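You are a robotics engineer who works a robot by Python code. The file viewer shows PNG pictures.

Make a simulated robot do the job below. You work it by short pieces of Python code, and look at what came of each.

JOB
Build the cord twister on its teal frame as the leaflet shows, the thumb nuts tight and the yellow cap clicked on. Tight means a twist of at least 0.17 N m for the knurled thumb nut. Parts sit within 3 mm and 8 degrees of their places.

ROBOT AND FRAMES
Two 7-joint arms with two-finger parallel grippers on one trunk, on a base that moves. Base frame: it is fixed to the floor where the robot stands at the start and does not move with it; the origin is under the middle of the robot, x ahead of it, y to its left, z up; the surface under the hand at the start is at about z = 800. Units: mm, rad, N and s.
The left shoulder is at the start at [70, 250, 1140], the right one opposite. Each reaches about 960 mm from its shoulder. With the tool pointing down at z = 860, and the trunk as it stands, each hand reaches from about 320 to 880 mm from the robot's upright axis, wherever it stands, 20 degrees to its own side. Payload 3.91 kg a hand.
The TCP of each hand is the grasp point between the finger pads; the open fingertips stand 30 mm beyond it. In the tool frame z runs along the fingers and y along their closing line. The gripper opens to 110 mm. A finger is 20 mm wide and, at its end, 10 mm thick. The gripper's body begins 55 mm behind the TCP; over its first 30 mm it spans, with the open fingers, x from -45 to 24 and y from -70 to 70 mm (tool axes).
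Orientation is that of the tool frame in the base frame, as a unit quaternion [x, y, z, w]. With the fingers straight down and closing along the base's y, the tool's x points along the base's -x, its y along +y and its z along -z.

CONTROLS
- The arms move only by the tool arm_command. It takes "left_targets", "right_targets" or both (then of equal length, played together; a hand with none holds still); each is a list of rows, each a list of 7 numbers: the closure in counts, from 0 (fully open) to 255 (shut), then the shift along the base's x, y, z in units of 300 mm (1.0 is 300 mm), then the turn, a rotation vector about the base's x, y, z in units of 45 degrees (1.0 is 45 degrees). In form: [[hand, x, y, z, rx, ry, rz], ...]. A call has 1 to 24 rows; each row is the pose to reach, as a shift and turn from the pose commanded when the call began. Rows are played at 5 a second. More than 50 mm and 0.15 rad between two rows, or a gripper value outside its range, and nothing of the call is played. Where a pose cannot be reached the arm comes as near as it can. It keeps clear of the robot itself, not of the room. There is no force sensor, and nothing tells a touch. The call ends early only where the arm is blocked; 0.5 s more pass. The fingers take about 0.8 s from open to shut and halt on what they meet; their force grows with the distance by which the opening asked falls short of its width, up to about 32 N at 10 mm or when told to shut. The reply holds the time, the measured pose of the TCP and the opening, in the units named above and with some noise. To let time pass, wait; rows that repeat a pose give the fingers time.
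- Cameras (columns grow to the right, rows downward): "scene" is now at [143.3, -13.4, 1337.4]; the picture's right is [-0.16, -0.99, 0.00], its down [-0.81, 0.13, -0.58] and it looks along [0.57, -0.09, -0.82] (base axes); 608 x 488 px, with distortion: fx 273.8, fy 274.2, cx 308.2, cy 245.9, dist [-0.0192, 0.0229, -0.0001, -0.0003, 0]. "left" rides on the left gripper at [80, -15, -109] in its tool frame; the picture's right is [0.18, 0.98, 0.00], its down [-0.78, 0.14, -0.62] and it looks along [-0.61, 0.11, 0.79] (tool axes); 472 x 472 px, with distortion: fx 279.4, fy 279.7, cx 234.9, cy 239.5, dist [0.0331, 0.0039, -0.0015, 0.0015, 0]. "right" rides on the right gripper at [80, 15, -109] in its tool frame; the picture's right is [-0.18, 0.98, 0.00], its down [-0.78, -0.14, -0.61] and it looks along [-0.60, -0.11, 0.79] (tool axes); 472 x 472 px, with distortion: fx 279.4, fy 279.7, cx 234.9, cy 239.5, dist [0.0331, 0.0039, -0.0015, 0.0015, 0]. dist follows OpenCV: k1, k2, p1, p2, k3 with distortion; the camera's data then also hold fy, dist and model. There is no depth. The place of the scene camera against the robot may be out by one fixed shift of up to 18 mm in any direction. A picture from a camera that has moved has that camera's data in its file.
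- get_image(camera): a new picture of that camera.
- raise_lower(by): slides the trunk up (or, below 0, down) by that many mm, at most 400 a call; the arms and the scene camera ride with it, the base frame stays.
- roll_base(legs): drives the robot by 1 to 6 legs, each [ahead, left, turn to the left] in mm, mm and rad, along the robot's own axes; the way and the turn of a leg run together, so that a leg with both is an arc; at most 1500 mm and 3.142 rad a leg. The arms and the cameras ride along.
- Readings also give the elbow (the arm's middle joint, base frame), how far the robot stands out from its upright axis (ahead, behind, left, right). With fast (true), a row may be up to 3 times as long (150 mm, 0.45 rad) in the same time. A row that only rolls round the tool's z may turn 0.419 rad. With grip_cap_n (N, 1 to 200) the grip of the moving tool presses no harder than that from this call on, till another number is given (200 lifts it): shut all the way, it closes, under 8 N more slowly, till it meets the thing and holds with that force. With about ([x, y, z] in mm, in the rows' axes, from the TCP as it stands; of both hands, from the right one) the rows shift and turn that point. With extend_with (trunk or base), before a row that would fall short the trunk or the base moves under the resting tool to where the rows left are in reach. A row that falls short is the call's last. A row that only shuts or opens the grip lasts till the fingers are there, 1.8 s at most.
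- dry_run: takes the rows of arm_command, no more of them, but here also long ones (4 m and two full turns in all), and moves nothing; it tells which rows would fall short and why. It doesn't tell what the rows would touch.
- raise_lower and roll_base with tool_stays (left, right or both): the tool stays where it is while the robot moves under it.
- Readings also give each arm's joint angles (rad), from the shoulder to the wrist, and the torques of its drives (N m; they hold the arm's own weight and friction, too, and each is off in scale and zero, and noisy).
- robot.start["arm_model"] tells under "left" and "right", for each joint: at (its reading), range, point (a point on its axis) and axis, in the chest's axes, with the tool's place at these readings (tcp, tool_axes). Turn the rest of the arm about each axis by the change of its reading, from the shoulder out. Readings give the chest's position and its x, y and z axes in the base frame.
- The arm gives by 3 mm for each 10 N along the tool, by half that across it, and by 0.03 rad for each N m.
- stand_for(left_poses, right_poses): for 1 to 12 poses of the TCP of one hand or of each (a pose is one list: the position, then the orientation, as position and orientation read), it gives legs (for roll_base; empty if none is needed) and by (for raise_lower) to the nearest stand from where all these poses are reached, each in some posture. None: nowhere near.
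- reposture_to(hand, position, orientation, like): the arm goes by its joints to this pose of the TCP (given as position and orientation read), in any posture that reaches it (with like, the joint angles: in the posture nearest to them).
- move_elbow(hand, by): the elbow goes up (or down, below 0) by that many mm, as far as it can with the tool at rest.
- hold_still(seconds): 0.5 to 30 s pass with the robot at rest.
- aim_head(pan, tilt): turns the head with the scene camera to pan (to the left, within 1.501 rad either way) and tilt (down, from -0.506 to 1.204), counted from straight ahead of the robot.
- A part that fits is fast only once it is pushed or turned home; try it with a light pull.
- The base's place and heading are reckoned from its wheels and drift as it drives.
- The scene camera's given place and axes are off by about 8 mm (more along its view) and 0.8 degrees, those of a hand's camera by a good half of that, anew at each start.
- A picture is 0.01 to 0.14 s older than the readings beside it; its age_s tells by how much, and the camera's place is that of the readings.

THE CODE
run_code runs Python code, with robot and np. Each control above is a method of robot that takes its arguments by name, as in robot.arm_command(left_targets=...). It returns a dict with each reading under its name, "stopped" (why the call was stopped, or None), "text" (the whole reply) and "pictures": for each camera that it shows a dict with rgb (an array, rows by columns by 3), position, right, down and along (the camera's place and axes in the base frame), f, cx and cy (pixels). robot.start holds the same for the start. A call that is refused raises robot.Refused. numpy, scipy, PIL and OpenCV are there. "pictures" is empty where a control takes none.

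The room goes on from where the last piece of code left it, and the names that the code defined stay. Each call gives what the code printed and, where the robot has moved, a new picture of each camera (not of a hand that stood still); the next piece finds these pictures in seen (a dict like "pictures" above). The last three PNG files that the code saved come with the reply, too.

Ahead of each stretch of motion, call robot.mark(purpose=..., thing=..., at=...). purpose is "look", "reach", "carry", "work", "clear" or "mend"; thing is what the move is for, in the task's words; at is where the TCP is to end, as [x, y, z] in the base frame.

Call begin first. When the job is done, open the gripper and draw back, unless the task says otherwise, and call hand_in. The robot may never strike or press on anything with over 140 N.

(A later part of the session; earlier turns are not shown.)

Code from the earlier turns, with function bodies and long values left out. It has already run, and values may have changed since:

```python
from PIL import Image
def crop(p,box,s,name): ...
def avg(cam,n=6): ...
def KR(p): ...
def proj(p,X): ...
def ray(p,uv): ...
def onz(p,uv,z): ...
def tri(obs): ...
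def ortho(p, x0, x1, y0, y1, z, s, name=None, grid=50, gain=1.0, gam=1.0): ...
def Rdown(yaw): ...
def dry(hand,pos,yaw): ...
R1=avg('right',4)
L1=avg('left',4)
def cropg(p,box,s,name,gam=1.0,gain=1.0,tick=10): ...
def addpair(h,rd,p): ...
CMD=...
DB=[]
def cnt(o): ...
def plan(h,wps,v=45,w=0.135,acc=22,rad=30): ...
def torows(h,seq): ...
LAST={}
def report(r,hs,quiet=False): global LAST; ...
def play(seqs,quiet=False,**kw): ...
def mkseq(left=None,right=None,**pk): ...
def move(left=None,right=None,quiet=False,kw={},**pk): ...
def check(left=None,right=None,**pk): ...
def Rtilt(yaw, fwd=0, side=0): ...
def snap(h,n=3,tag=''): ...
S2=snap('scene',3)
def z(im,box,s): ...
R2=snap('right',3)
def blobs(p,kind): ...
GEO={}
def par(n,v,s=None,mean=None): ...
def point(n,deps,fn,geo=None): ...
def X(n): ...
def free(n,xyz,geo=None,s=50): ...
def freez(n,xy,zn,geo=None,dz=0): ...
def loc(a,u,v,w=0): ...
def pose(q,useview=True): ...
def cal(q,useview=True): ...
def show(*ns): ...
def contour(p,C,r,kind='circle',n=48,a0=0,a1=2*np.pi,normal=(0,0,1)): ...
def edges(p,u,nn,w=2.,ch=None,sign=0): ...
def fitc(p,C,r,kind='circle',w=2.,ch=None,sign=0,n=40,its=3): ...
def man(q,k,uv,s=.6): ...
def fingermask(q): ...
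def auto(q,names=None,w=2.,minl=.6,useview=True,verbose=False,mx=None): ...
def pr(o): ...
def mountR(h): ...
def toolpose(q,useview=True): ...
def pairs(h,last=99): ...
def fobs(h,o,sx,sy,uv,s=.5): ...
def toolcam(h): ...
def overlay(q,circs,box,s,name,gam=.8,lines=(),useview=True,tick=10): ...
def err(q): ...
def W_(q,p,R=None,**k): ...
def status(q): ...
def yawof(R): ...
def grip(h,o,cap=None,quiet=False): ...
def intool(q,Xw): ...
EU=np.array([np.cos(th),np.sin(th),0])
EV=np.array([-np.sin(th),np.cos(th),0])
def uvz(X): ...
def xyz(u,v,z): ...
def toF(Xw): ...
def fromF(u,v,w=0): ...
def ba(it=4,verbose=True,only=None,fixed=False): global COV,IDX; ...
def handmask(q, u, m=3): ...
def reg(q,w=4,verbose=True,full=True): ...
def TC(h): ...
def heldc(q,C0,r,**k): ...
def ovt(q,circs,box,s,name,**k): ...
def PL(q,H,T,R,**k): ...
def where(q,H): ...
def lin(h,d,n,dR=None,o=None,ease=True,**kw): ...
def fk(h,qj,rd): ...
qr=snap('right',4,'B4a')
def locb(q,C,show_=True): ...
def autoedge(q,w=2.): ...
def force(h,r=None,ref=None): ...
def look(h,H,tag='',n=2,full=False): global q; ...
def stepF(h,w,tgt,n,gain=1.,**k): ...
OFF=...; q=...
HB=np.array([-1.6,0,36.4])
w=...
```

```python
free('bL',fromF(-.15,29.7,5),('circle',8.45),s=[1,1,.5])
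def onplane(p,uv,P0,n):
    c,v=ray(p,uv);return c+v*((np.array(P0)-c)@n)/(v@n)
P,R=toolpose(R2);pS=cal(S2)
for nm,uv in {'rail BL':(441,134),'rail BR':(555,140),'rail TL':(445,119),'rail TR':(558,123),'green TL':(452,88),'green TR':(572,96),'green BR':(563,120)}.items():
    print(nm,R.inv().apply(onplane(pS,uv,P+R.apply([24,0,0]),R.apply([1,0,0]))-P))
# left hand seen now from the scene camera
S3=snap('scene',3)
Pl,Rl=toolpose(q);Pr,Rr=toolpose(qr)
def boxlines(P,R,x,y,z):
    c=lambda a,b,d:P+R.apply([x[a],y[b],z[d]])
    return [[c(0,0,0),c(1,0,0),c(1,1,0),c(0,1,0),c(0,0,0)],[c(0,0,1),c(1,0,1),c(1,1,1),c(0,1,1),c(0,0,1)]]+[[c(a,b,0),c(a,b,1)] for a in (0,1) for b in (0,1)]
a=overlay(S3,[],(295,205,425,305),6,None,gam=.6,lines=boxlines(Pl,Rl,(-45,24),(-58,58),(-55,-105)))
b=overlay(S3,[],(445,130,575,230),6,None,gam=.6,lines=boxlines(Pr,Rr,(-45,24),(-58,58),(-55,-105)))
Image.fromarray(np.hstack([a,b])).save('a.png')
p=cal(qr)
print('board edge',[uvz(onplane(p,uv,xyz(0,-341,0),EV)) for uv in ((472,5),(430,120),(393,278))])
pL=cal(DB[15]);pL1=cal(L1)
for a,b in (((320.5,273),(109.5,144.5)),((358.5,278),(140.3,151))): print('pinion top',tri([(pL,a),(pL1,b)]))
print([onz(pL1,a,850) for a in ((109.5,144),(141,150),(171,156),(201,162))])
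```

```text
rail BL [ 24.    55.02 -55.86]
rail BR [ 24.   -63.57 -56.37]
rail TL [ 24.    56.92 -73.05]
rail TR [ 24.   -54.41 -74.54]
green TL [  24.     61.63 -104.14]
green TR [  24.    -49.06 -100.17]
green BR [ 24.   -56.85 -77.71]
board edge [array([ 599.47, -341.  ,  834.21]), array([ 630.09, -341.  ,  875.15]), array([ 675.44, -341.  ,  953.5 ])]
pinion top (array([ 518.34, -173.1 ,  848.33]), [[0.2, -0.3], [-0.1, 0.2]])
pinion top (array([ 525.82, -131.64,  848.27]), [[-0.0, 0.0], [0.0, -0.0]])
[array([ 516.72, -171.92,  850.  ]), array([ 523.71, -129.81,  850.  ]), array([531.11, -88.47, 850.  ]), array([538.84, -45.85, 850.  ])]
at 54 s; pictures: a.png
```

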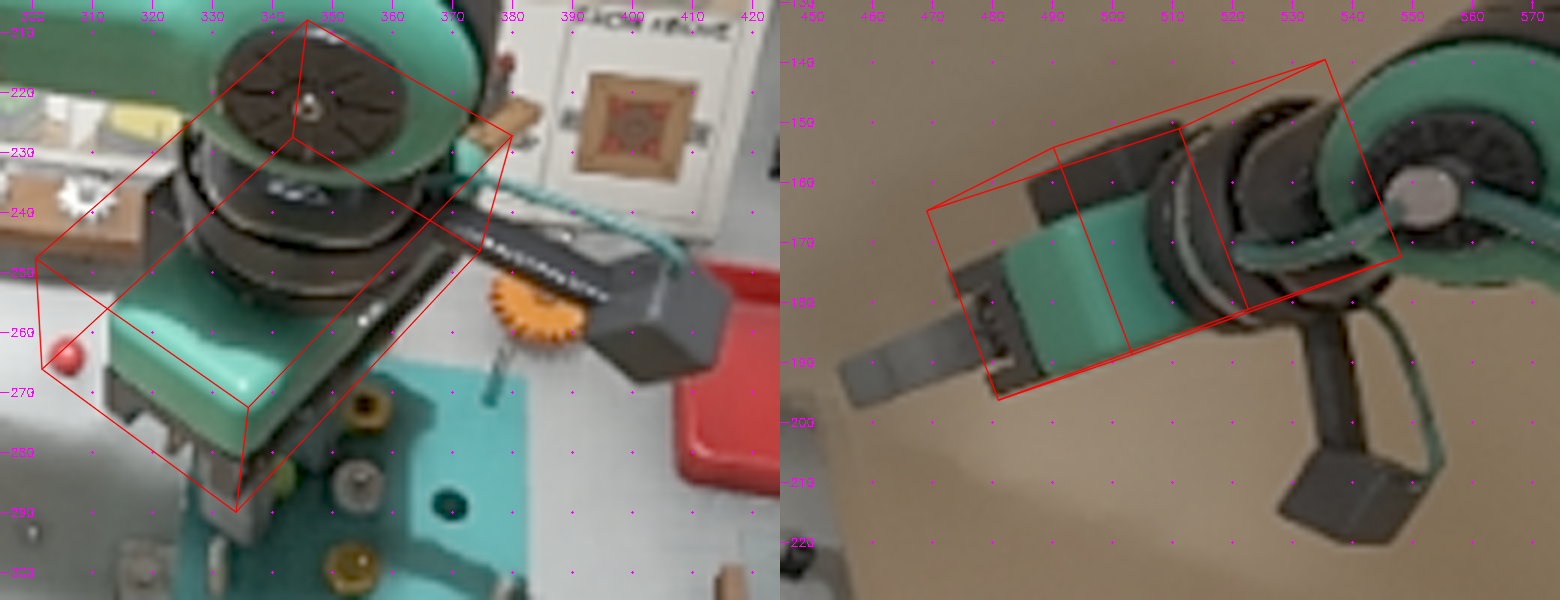

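```python
p=cal(qr);B4=onz(p,(230.4,141.5),811);print(B4,uvz(B4),onz(cal(R1),(210.7,261),811))
B4=(B4+onz(cal(R1),(210.7,261),811))/2
RB4=Rtilt(-9.8+30,22)
G4=B4+[0,0,-5]-RB4.apply([2,0,31]);print(G4)
def clear(P,R):
    pts=np.array([[x,y,z] for x in(-24,24) for y in(-58,58) for z in(-55,-105)]+[[-45,y,z] for y in(-20,20) for z in(-78,-120)]+[[45*np.cos(a),45*np.sin(a),z] for a in np.arange(0,6.3,.5) for z in(-130,-230)]+[[x,y,z] for x in (70,115) for y in (-35,35) for z in (-95,-145)])
    U=np.array([uvz(a) for a in P+R.apply(pts)]);return 'wall',(788-U[:,0].max()).round(1),'leaflet',(-341-U[:,1].max()).round(1),'lowest',U[:,2].min().round(1)
print(clear(G4,RB4))
A4=G4-RB4.apply([0,0,32]);print(clear(A4,RB4))
eR_=np.array([-1.5,.3,1.])
robot.mark(purpose='reach',thing='bushing',at=G4.round().tolist())
wl=[dict(p=CMD['left'][0]+[0,0,65],r=25),dict(p=[540,-46,960],o=32,R=Rtilt(-9.9),r=25),dict(p=[540,-46,925],v=15)]
wr=[dict(p=A4-eR_-RB4.apply([0,0,25]),R=RB4,o=28),dict(p=A4-eR_,v=8)]
r=check(left=wl,right=wr)
if 'every row' in r['text']:
    r=move(left=wl,right=wr)
    qP=snap('left',3,'P0');reg(qP,4);status(qP)
    q=snap('right',3,'B4b');status(q);B4b=locb(q,B4);print(clear(*toolpose(q)))
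```

```text
[ 673.55 -522.94  811.  ] [ 752.73 -400.66  811.  ] [ 669.32 -523.33  811.  ]
[ 662.28 -526.5   835.49]
('wall', np.float64(15.3), 'leaflet', np.float64(14.0), 'lowest', np.float64(877.5))
('wall', np.float64(25.7), 'leaflet', np.float64(20.0), 'lowest', np.float64(907.2))
13 rows: every row is in reach
left t=57.7 cmd [540. -46. 925.] err [-1.1  1.1 -0.3] rot(mrad) [-0. -2.  1.] open 31.9 
  q [1.426, 0.812, -1.449, 1.868, 1.475, -1.614, 1.031] tau [23.99, 1.14, 12.21, 0.91, -0.02, -0.18, -0.07] chest [-47.0, -171.6, 1142.2]
right t=57.7 cmd [ 652.53 -530.94  864.16] err [-0.33 -0.26  0.94] rot(mrad) [ 1. -0.  0.] open 28.2 
  q [1.311, 0.695, -1.403, 1.363, -1.827, 1.145, -2.979] tau [24.98, 4.12, 11.01, 0.46, -0.33, -0.31, -0.21] chest [-47.0, -171.6, 1142.2]
BA obs 674 rms 0.244 big []
['rb2', 'rb3', 'rb4'] edges 0 v [ 0.62 -0.33 -0.36  0.52  0.78  1.17]
id 46 TCP [538.54 -45.45 925.08] z-axis [    1.1    -0.6 -1000. ] yaw -9.95 | err [-1.46  0.55  0.08] [-0.6 -1.1 -1. ] rd-err [ 0.36  0.55 -0.38]
id 47 TCP [ 651.27 -530.1   864.87] z-axis [ 351.8  131.9 -926.7] yaw 20.2 | err [-1.26  0.84  0.71] [ 2.4 -0.4  0.9] rd-err [ 0.93 -1.1   0.23]
flange [ 672.95 -522.11  811.  ] [ 1.2   1.75 -0.22] 0.775 bore [ 673.05 -522.05  811.  ] [ 0.07  0.12 -0.21] 0.825
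('wall', np.float64(25.5), 'leaflet', np.float64(19.6), 'lowest', np.float64(906.7))
at 58 s; pictures: scene, right, left, a.png
```

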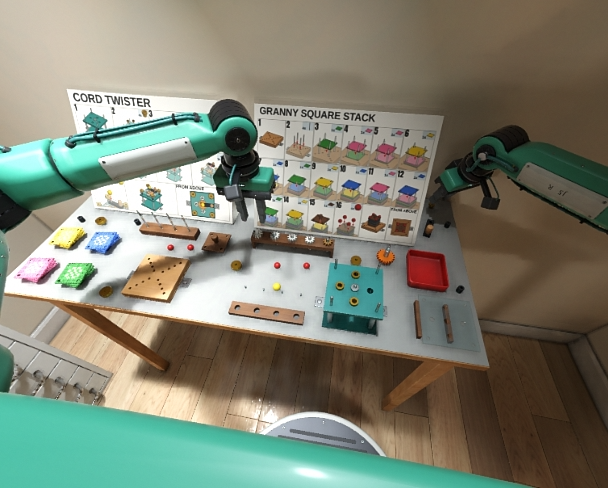

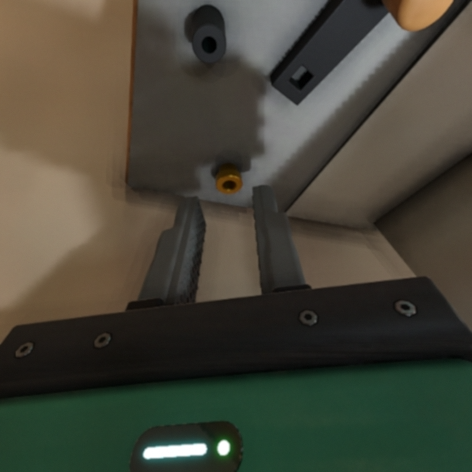

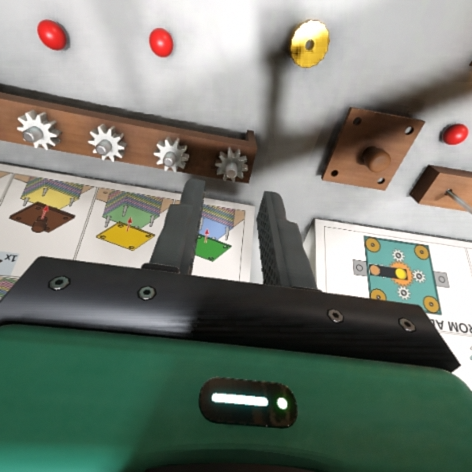

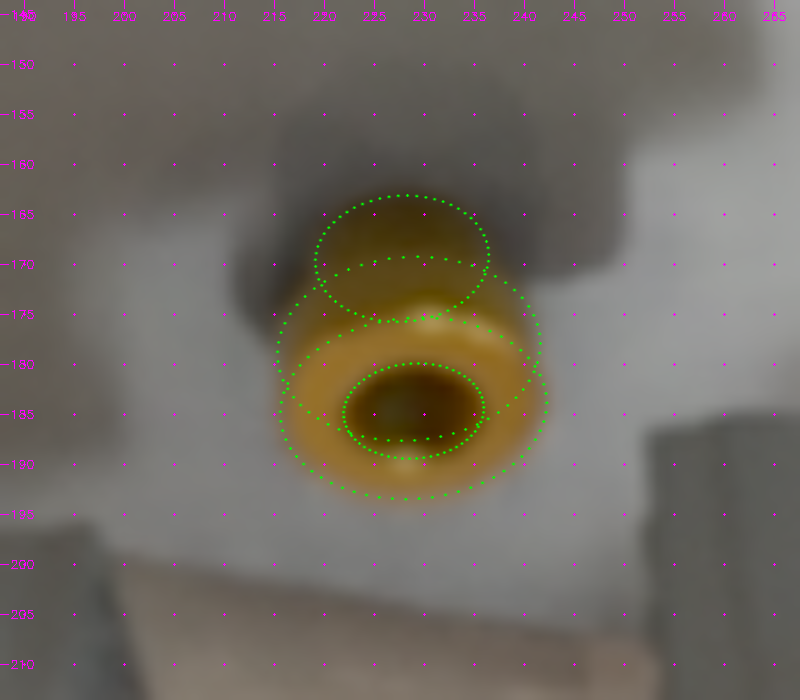

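```python
free('B4',B4b,None,s=[10,10,.7])
for qq in (DB[16],qr,q):
    u,x,inl=fitc(cal(qq),B4b,4.3,w=3);man(qq,'B4',u,.25);print(u,inl)
for qq in (R1,R2):
    u,x,inl=fitc(cal(qq),B4,4.3,w=2);man(qq,'B4',u,.4);print(u,inl)
a=cropg(q,(170,175,290,240),10,'a.png',gam=.5,tick=5)
a=cropg(q,(175,0,335,115),8,'b.png',gam=.5,tick=10)
a=cropg(qr,(200,0,380,100),7,'c.png',gam=.5,tick=10)
```

```text
[231.72 142.12] 1.0
[230.27 141.38] 1.0
[228.89 184.72] 0.825
[210.92 262.06] 1.0
[210.42 262.08] 1.0
at 58 s; pictures: a.png, b.png, c.png
```

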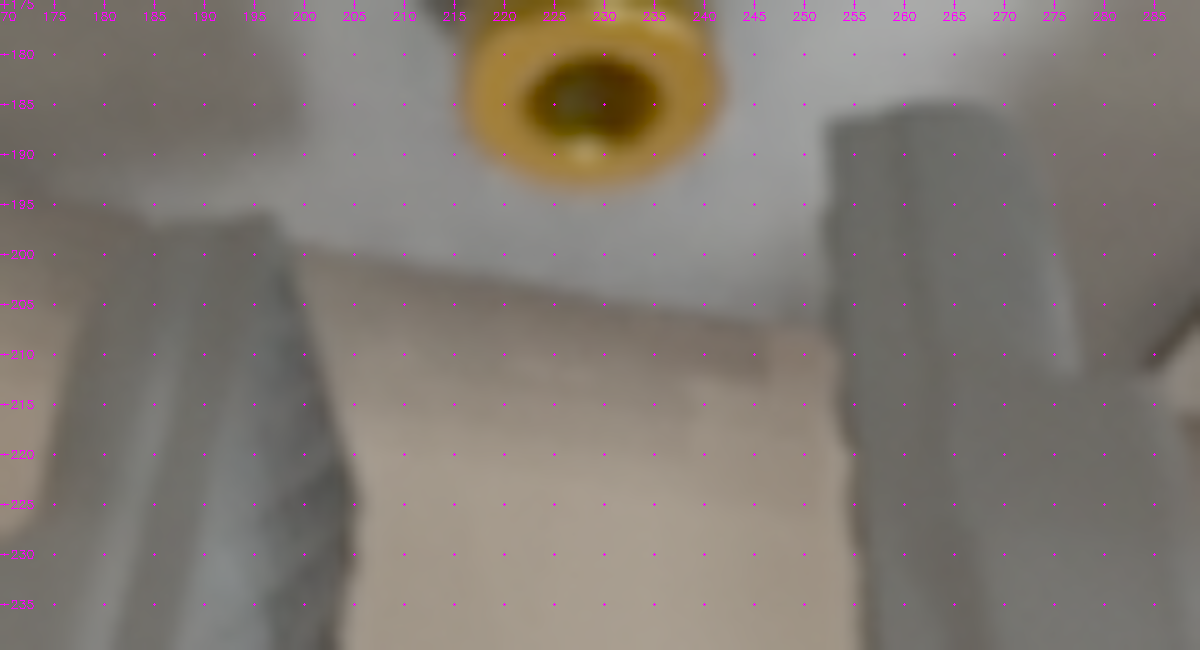

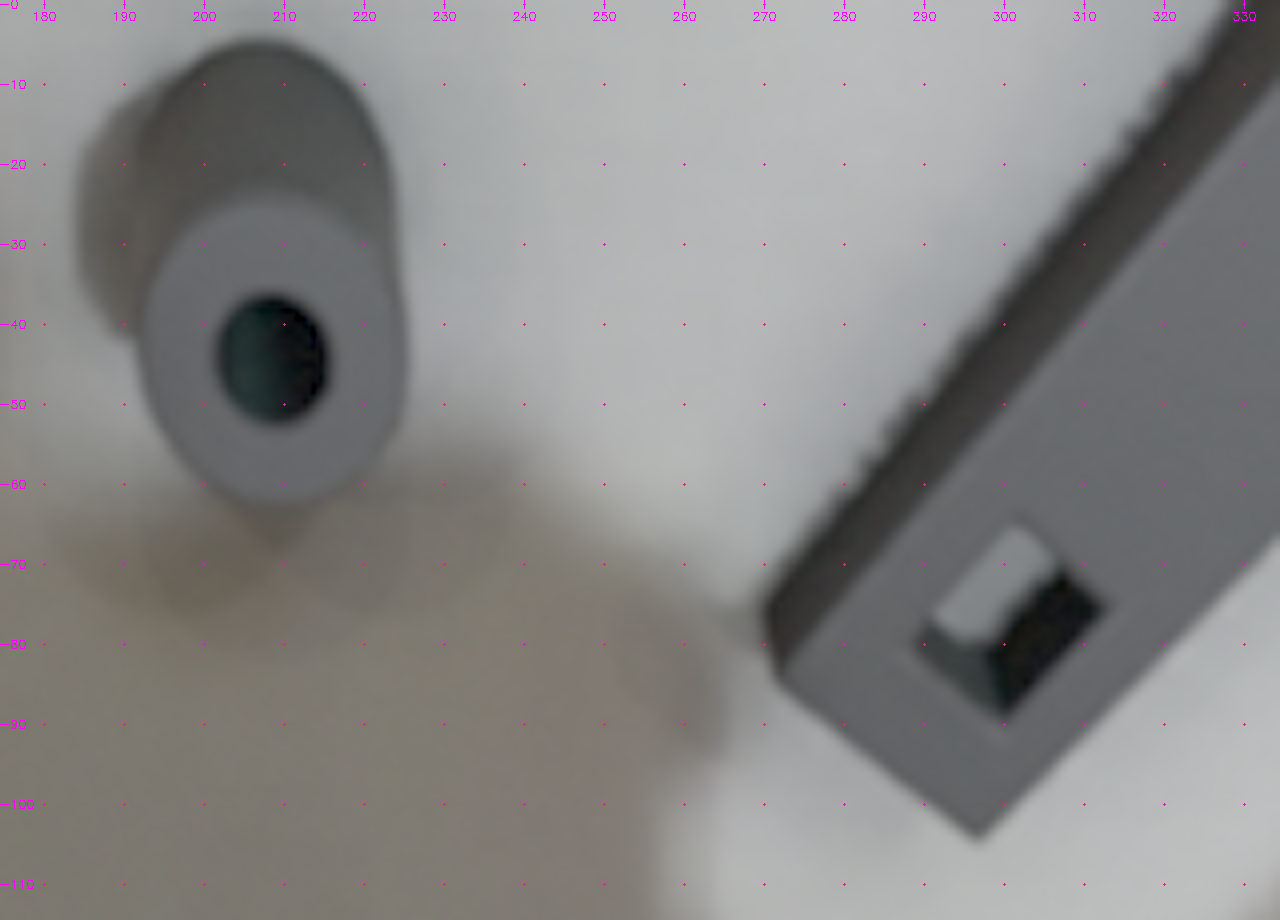

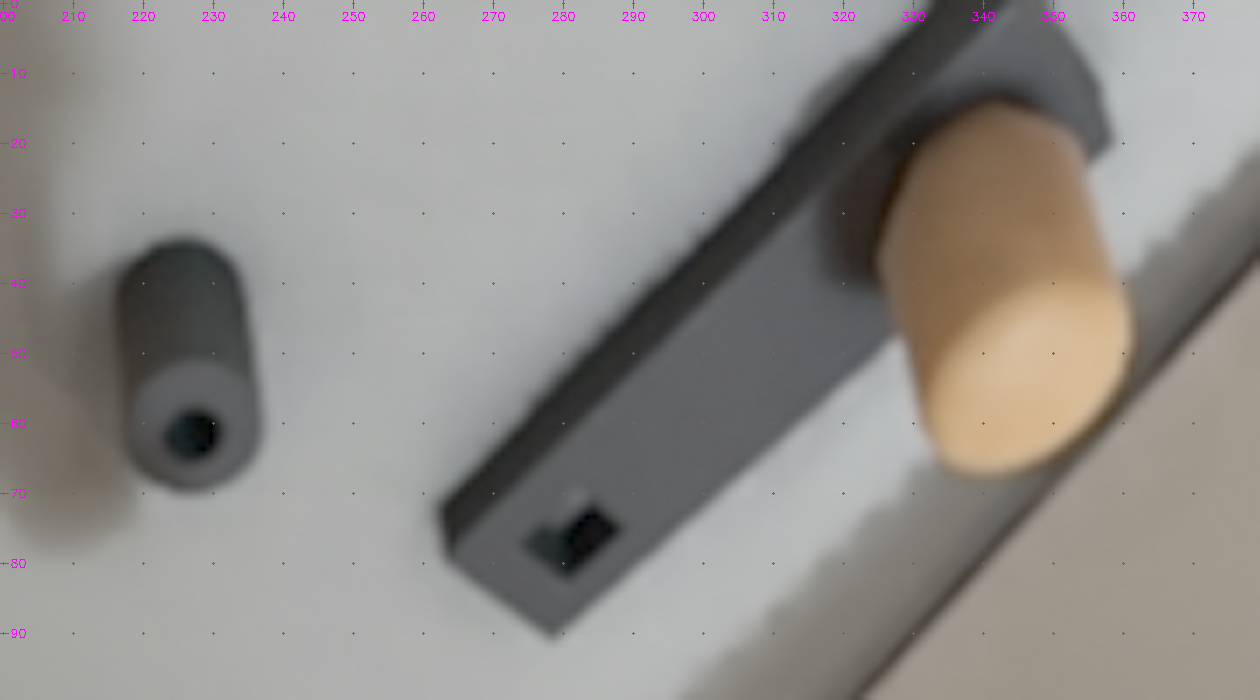

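```python
q47=q
fobs('right',28.2,1,1,(252,186.4));fobs('right',28.2,1,-1,(197.3,195.6));fobs('right',28.2,-1,-1,(205.8,224.5),1.)
def newpt(n,obs,s=.35,geo=None):
    Xw=tri([(cal(a),b) for a,b in obs])[0];free(n,Xw,geo)
    for a,b in obs: man(a,n,b,s)
newpt('sp3',[(q,(208.6,44.3)),(qr,(227.2,61.8))],.25)
newpt('crA',[(q,(296.5,105)),(qr,(278.3,90.8))])
newpt('crB',[(q,(271.8,84.7)),(qr,(263.4,79.5))])
newpt('crBb',[(q,(269.5,75)),(qr,(262,72))],.6)
newpt('crH',[(q,(300.7,77)),(qr,(281.2,75.8))],.5)
man(R1,'crA',(212.6,235.7),.6);man(R1,'crB',(203.6,235.5),.6);man(R1,'sp3',(185.1,235.8),.6)
ba(3);show('c_right','fg','p_B4','p_sp3','p_crA','p_crB','p_crBb','p_crH')
p=cal(q);zc=X('crA')[2]
hc=np.array([onz(p,a,zc) for a in ((288.3,80),(300,89.5),(313.3,75.3),(301.3,64))]);print(hc,np.linalg.norm(hc-np.roll(hc,1,0),axis=1),np.linalg.norm(X('crA')-X('crB')))
print('spacer',fitc(p,X('sp3'),2.7,w=3),fitc(p,X('sp3'),6.3,w=3))
status(q)
sp3=X('sp3')
overlay(q,[(sp3,6.3),(sp3,2.7),([sp3[0],sp3[1],798],6.3)],(175,0,245,75),10,'a.png',gam=.5)
```

```text
BA obs 695 rms 0.244 big []
c_right [ 3.31 -3.47  5.57  0.52  0.67  0.02] +- [0.37 0.58 0.59 1.64 1.22 1.14]
fg [ 9.54  0.71 30.06] +- [0.14 0.14 0.59]
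p_B4 [ 671.91 -523.03  811.83] +- [0.84 0.42 0.58]
p_sp3 [ 594.62 -544.04  813.83] +- [0.69 0.42 0.96]
p_crA [ 618.62 -497.69  804.91] +- [0.99 0.66 1.31]
p_crB [ 610.02 -513.28  806.  ] +- [0.87 0.53 1.21]
p_crBb [ 609.   -513.96  800.42] +- [1.3  0.78 2.  ]
p_crH [ 604.76 -501.58  806.37] +- [1.11 0.83 1.71]
[[ 607.56 -506.13  804.91]
 [ 611.01 -499.01  804.91]
 [ 604.02 -495.55  804.91]
 [ 600.25 -502.91  804.91]] [7.99 7.9  7.8  8.27] 17.84874836778122
spacer (array([208.66,  44.66]), array([0.16, 0.31, 0.1 ]), np.float64(1.0)) (array([208.96,  45.31]), array([0.46, 0.96, 0.03]), np.float64(0.7))
id 47 TCP [ 651.09 -530.79  864.8 ] z-axis [ 351.8  131.4 -926.8] yaw 20.21 | err [-1.44  0.15  0.64] [ 1.9 -0.4  0.8] rd-err [ 1.11 -0.41  0.3 ]
at 58 s; pictures: a.png
```

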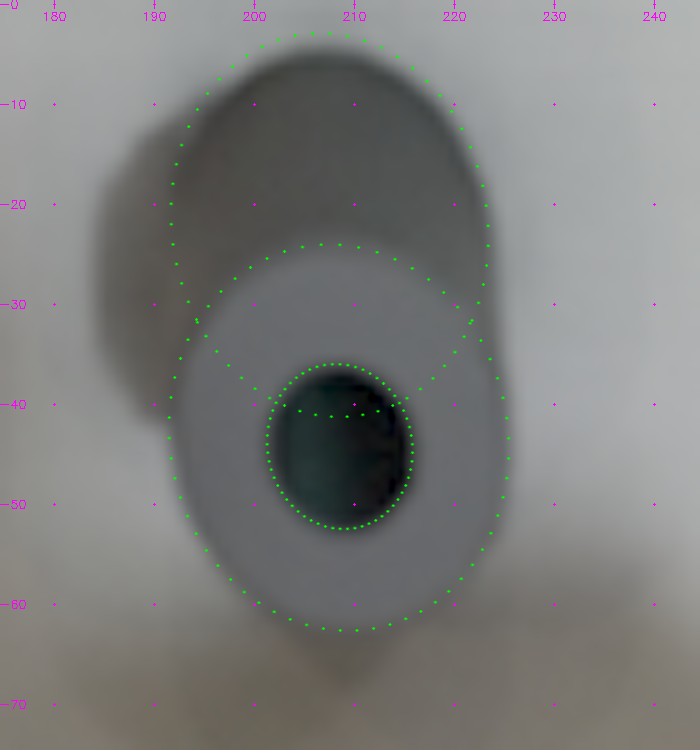

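```python
B4=X('B4');RB4=Rtilt(-9.8+29,22)
G4=B4+[0,0,-5]-RB4.apply([2,0,31]);print(G4,clear(G4,RB4))
wr=[W_(q,G4,RB4,v=9)]
r=check(right=wr)
if 'every row' in r['text']:
    r=move(right=wr)
    q=snap('right',3,'B4c');status(q);B4c=locb(q,B4);print(clear(*toolpose(q)),intool(q,B4c))
```

```text
[ 662.69 -526.24  836.33] ('wall', np.float64(15.8), 'leaflet', np.float64(13.2), 'lowest', np.float64(878.3))
4 rows: every row is in reach
right t=58.9 cmd [ 664.13 -526.39  835.69] err [-1.23  1.09  0.11] rot(mrad) [-4.  1.  0.] open 28.2 
  q [1.283, 0.649, -1.417, 1.297, -1.854, 1.108, -2.978] tau [24.93, 4.65, 10.34, 1.01, -0.36, -0.49, -0.18] chest [-46.9, -171.6, 1142.2]
id 48 TCP [ 662.78 -525.83  837.7 ] z-axis [ 350.5  118.2 -929.1] yaw 19.38 | err [-1.35  0.57  2.02] [-4.   2.9  2.2] rd-err [ 0.12  0.53 -1.9 ]
flange [ 674.02 -522.53  811.83] [ 0.35  2.38 -0.42] 0.875 bore [ 674.22 -522.42  811.83] [0.14 0.23 0.31] 0.875
('wall', np.float64(15.6), 'leaflet', np.float64(12.5), 'lowest', np.float64(879.7)) [-1.51 -0.45 28.45]
at 59 s; pictures: scene, right, a.png
```

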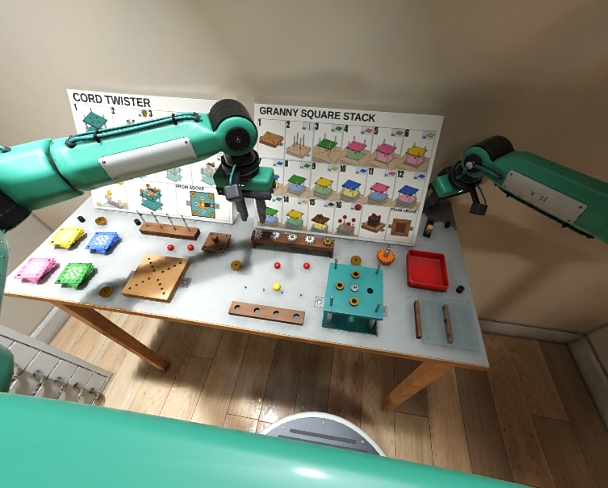

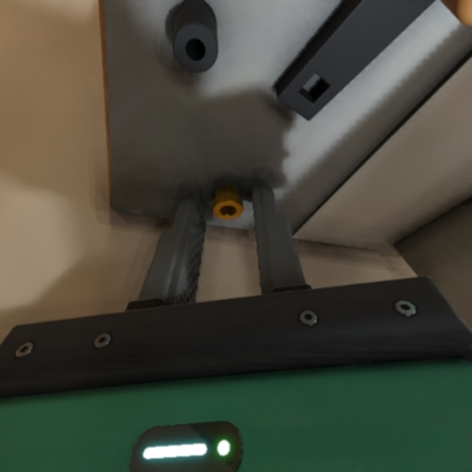

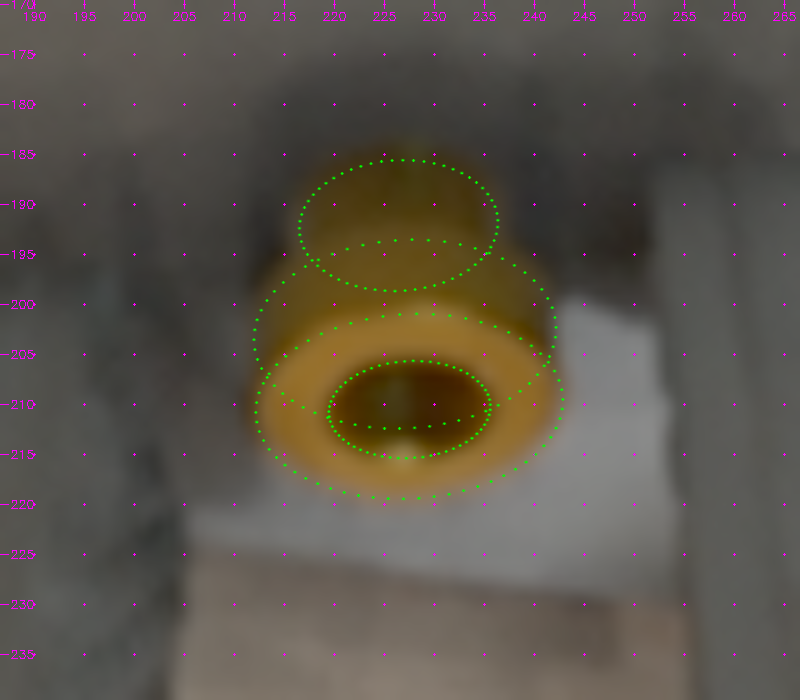

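```python
GEO['sp3']=('circle',2.7)
p=cal(q)
man(q,'B4',fitc(p,B4c,4.3,w=2)[0],.25);u,x,inl=fitc(p,X('sp3'),2.7,w=6);print(u,x,inl);man(q,'sp3',u,.25)
print(proj(p,[X('crA'),X('crB')]))
cropg(q,(265,65,335,130),10,'a.png',gam=.5,tick=5)
ba(3);status(q);show('p_B4','c_right');print(intool(q,X('B4')))
```

```text
[195.1   49.52] [0.89 3.21 0.34] 1.0
[[306.7  117.92]
 [276.65  94.67]]
BA obs 697 rms 0.244 big []
id 48 TCP [ 662.54 -525.97  836.73] z-axis [ 349.8  118.  -929.4] yaw 19.38 | err [-1.6   0.43  1.05] [-4.2  3.8  2.3] rd-err [ 0.36  0.67 -0.93]
p_B4 [ 671.88 -522.92  812.08] +- [0.81 0.39 0.57]
c_right [ 3.32 -3.89  5.8  -0.34  0.83 -0.06] +- [0.37 0.55 0.57 1.55 1.19 1.13]
[-0.03 -0.1  26.54]
at 59 s; pictures: a.png
```

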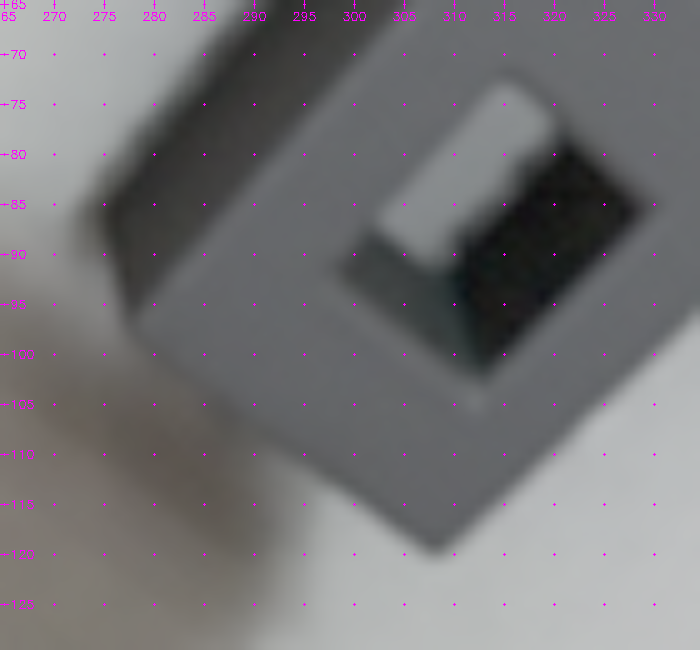

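```python
man(q,'crA',(308.3,120.7),.35);man(q,'crB',(277.7,98),.4);man(q,'crH',(313.8,87),.5)
ba(2,False);q48=q
r=grip('right',0)
q=snap('right',3,'B4g');p=cal(q)
u,x,inl=fitc(p,X('sp3'),2.7,w=6);man(q,'sp3',u,.25);ba(2,False);status(q)
Cg=locb(q,X('B4'));Htop=intool(q,Cg);print('held',Htop)
```

```text
right t=59.5 cmd [ 664.13 -526.39  835.69] err [-1.33  1.09  0.01] rot(mrad) [-4.  1.  0.] open 15.5 
  q [1.283, 0.648, -1.419, 1.295, -1.854, 1.108, -2.978] tau [24.52, 3.98, 10.37, 1.28, -0.32, -0.36, -0.24] chest [-46.9, -171.5, 1142.2]
id 49 TCP [ 662.38 -525.89  837.3 ] z-axis [ 349.4  118.2 -929.5] yaw 19.37 | err [-1.75  0.5   1.62] [-4.   4.2  2.2] rd-err [ 0.42  0.59 -1.6 ]
flange [ 672.66 -522.91  812.09] [-0.21  0.76 -0.33] 0.725 bore [ 672.93 -522.83  812.09] [0.07 0.31 0.24] 0.825
held [-0.9  -0.49 27.48]
at 60 s; pictures: scene, right, a.png
```

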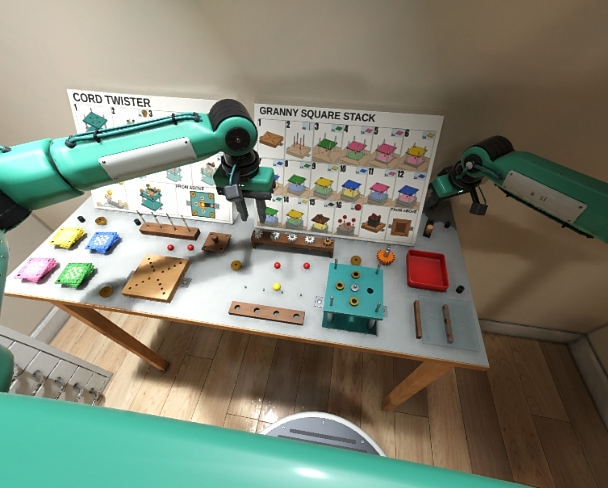

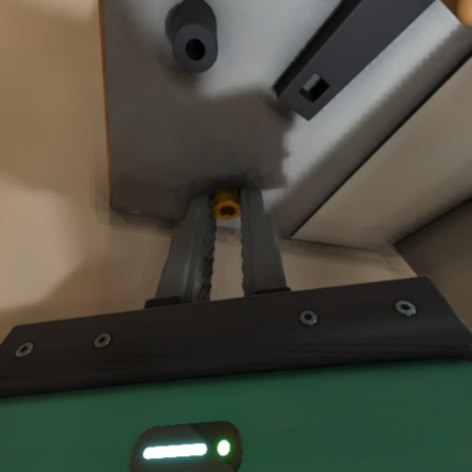

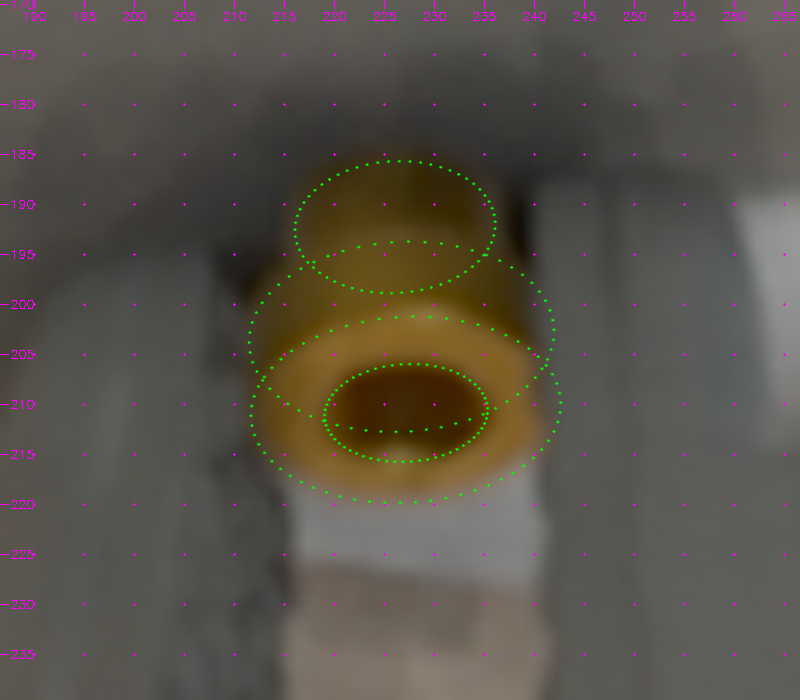

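```python
P,R=toolpose(q48)
AX=R.inv().apply([0,0,-1.])   # bushing's downward axis in the tool
Htop=np.array([-.3,-.3,26.8]);HB=Htop+12.9*AX;print(AX,HB)
Rk=R
eFr=np.array([-1.2,.5,1.])
T=fromF(0,-30,8)-Rk.apply(HB)-eFr
robot.mark(purpose='carry',thing='bushing',at=T.round().tolist())
p0=CMD['right'][0]
wr=[dict(p=p0+[-30,-14,75],r=30,v=25),dict(p=xyz(570,-400,985),r=60),dict(p=T+[0,0,55],r=25),dict(p=T+[0,0,14],r=0),dict(p=T,v=6)]
r=check(right=wr)
if 'every row' in r['text']:
    r=move(right=wr)
    free('bL',X('bL'),('circle',8.45),s=[1,1,.5])
    q=snap('right',3,'R1');reg(q,4);status(q);w=toF(where(q,HB));print('bottom in F',w);show('c_right')
    b=overlay(q,[(X('hR'),6.25),(where(q,HB),5.7),(where(q,Htop),8.45),(where(q,Htop),4.45)],(195,160,265,230),10,'a.png',gam=.6,tick=5)
```

```text
[0.37 0.   0.93] [ 4.46 -0.24 38.79]
17 rows: every row is in reach
right t=63.9 cmd [ 349.97 -292.28  921.11] err [ 0.33 -3.12 -0.11] rot(mrad) [ 1. -0. -1.] open 15.5 
  q [1.37, 0.597, -1.511, 2.384, -2.094, 1.545, -1.868] tau [16.5, 3.14, 9.2, -0.04, -0.64, -0.21, -0.24] chest [-47.7, -171.6, 1137.9]
BA obs 712 rms 0.242 big []
['rb3', 'yb', 'boss', 'bN', 'bL'] edges 6 v [-0.09 -0.11 -0.22  0.78  0.07 -0.05]
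id 50 TCP [ 349.86 -293.73  920.69] z-axis [ 351.6  120.3 -928.4] yaw 19.29 | err [-0.11 -1.45 -0.41] [-1.4  1.9  1.5] rd-err [ 0.44 -1.67  0.31]
bottom in F [  1.43 -31.67   7.07]
c_right [ 3.29 -3.99  5.98  0.14  0.92 -0.13] +- [0.32 0.4  0.48 1.22 1.03 1.02]
at 64 s; pictures: scene, right, a.png
```

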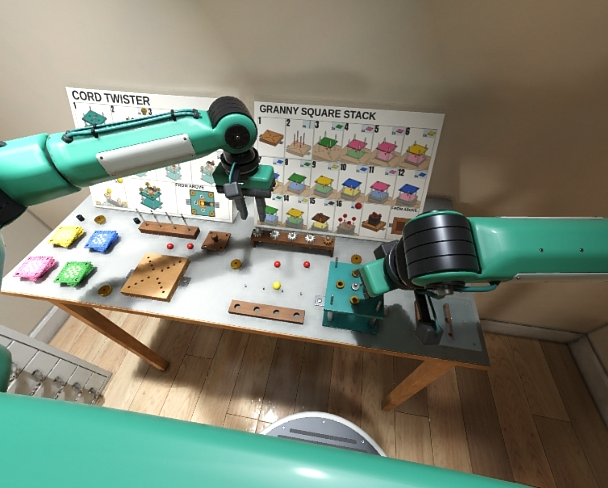

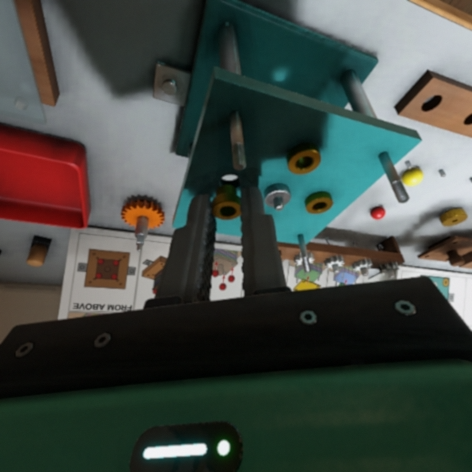

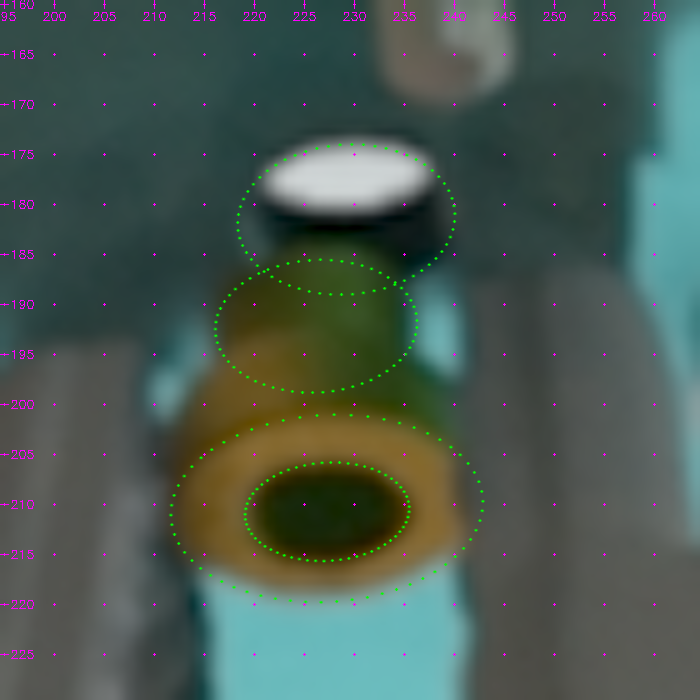

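```python
OFF|={'hR'}
HB=Htop+13.3*AX;w=toF(where(q,HB))
stepF('right',w,[0,-30,2.],3,gain=.3);w=look('right',HB,'R2')
b=overlay(q,[(X('hR'),6.25),(where(q,HB),5.7),(where(q,Htop),8.45),(where(q,Htop),4.45)],(195,160,265,230),10,'a.png',gam=.6,tick=5)
```

```text
R2 id 51 in F [ -0.33 -31.34   2.44] tilt [352. 120.] yaw 19.2 err [-1.45 -1.38  0.03] marks 10 open 15.5 tau [17.25, 2.24, 8.83, 0.72]
at 65 s; pictures: scene, right, a.png
```

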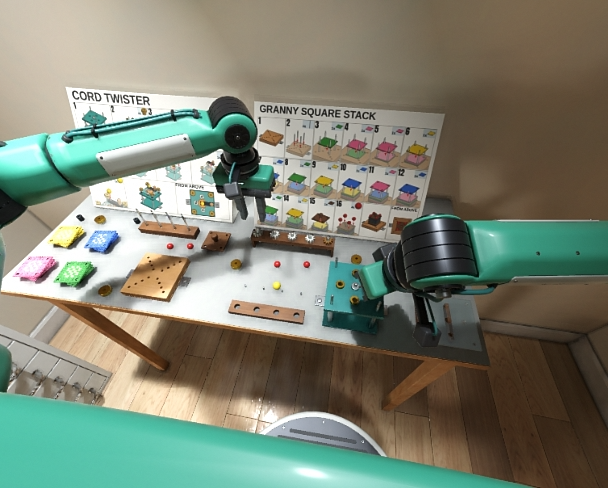

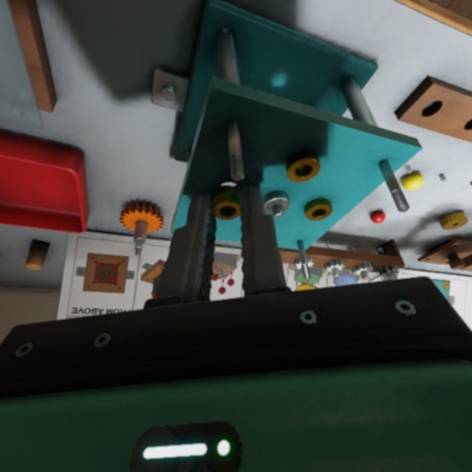

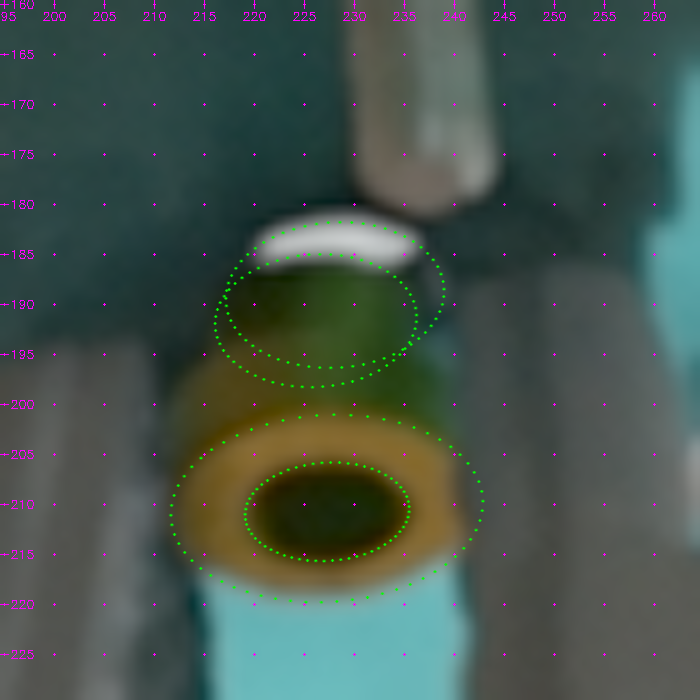

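```python
HB=Htop+12.9*AX;w=toF(where(q,HB))
stepF('right',w,[0,-30,.7],3,gain=.75);w=look('right',HB,'R3')
if np.hypot(w[0],w[1]+30)<.7:
    stepF('right',w,[0,-30,-2.2],2,gain=.6);w=look('right',HB,'R4')
b=overlay(q,[(X('hR'),6.25),(where(q,HB),5.7),(where(q,Htop),8.45),(where(q,Htop),4.45)],(195,160,265,230),10,'a.png',gam=.6,tick=5)
```

```text
R3 id 52 in F [ -0.57 -29.76   0.52] tilt [351. 121.] yaw 19.2 err [-1.81 -0.75 -0.14] marks 9 open 15.5 tau [16.54, 2.33, 8.32, -0.07]
R4 id 53 in F [ -1.58 -31.11   0.45] tilt [352. 120.] yaw 19.2 err [-3.39 -1.68  2.5 ] marks 10 open 15.5 tau [14.74, 1.85, 7.24, 0.48]
at 66 s; pictures: scene, a.png
```

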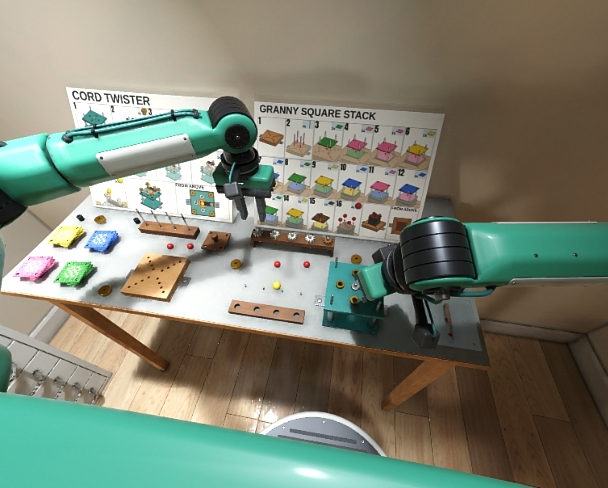

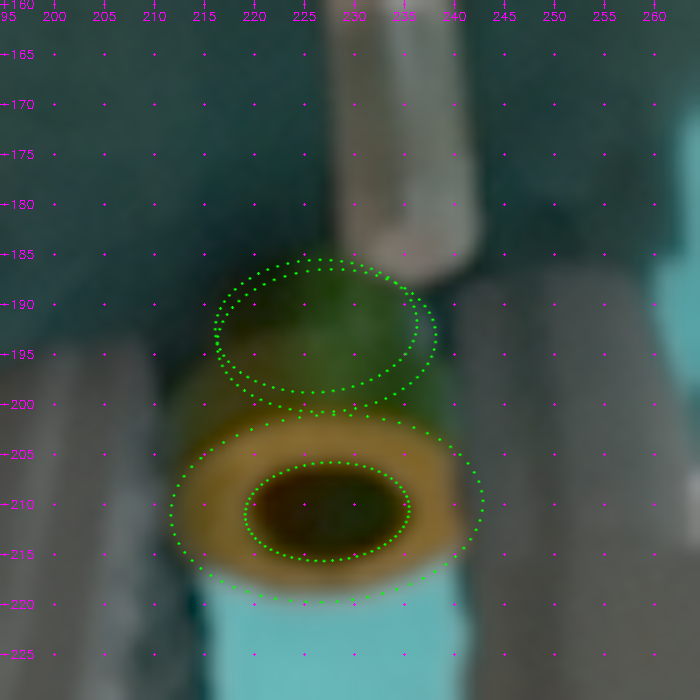

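```python
r=lin('right',0.8*EU+0.2*EV+[0,0,1.2],2,quiet=True,ease=False);w=look('right',HB,'R5')
b=overlay(q,[(X('hR'),6.25),(where(q,HB),5.7),(where(q,Htop),8.45),(where(q,Htop),4.45)],(195,160,265,230),10,'a.png',gam=.6,tick=5)
```

```text
R5 id 54 in F [  0.49 -30.35  -0.35] tilt [352. 120.] yaw 19.3 err [-2.05 -1.36  0.5 ] marks 11 open 15.5 tau [16.46, 2.75, 8.45, 1.2]
at 67 s; pictures: scene, a.png
```

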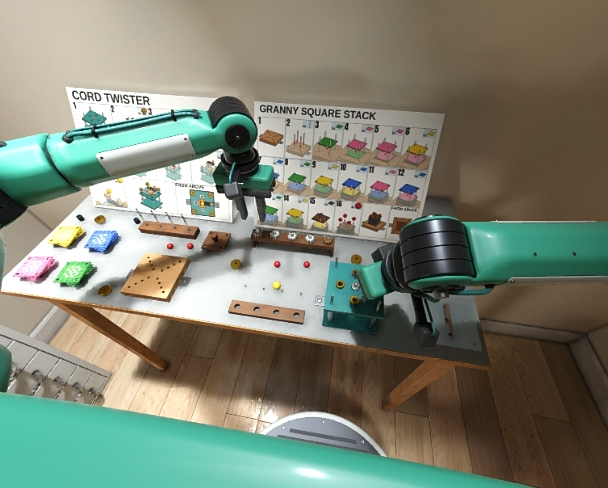

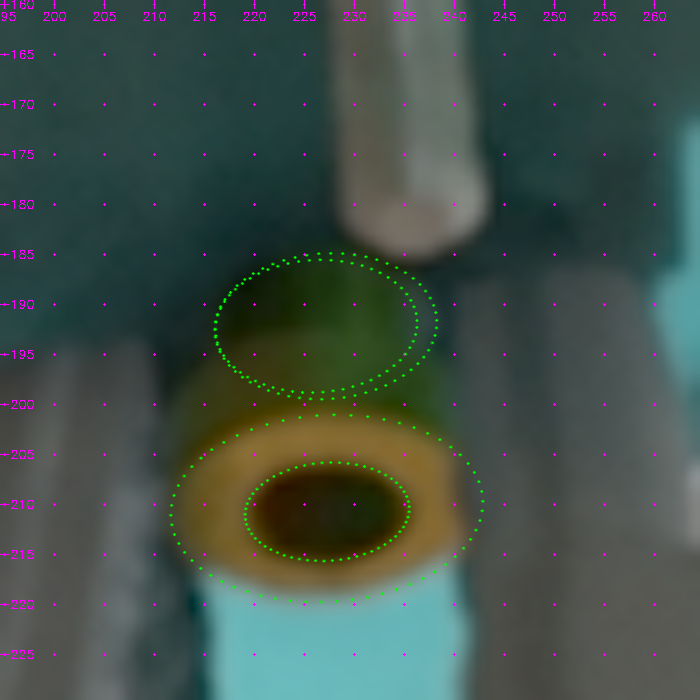

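```python
r=lin('right',0.2*EV+[0,0,-4.2],3,quiet=True,ease=False);w=look('right',HB,'R6')
if w[2]<-2.8:
    r=grip('right',24,quiet=True);w=look('right',HB,'R7')
    p=cal(q);C=fromF(0,-30,5);u,x,inl=fitc(p,C,8.45,w=3,ch=[1,0,-1],sign=-1);print(x,inl,toF(onz(p,u,C[2])))
b=overlay(q,[(fromF(0,-30,5),8.45),(fromF(0,-30,0),8.45)],(195,160,265,230),10,'a.png',gam=.6,tick=5)
cropg(q,(112,185,172,260),12,'b.png',gam=.6,tick=5)
cropg(DB[15],(120,200,180,262),12,'c.png',gam=.8,tick=5)
```

```text
R6 id 55 in F [  0.75 -29.95  -4.01] tilt [355. 120.] yaw 19.2 err [-1.85 -1.2   1.01] marks 10 open 15.5 tau [16.49, 1.61, 8.5, 1.75]
R7 id 56 in F [ -0.72 -30.2   -4.35] tilt [353. 121.] yaw 19.2 err [-3.29 -1.22  0.68] marks 11 open 23.5 tau [17.0, 1.1, 7.97, -0.12]
[-0.65  0.78 -0.36] 0.9 [  0.76 -30.13   5.  ]
at 68 s; pictures: scene, right, a.png, b.png, c.png
```

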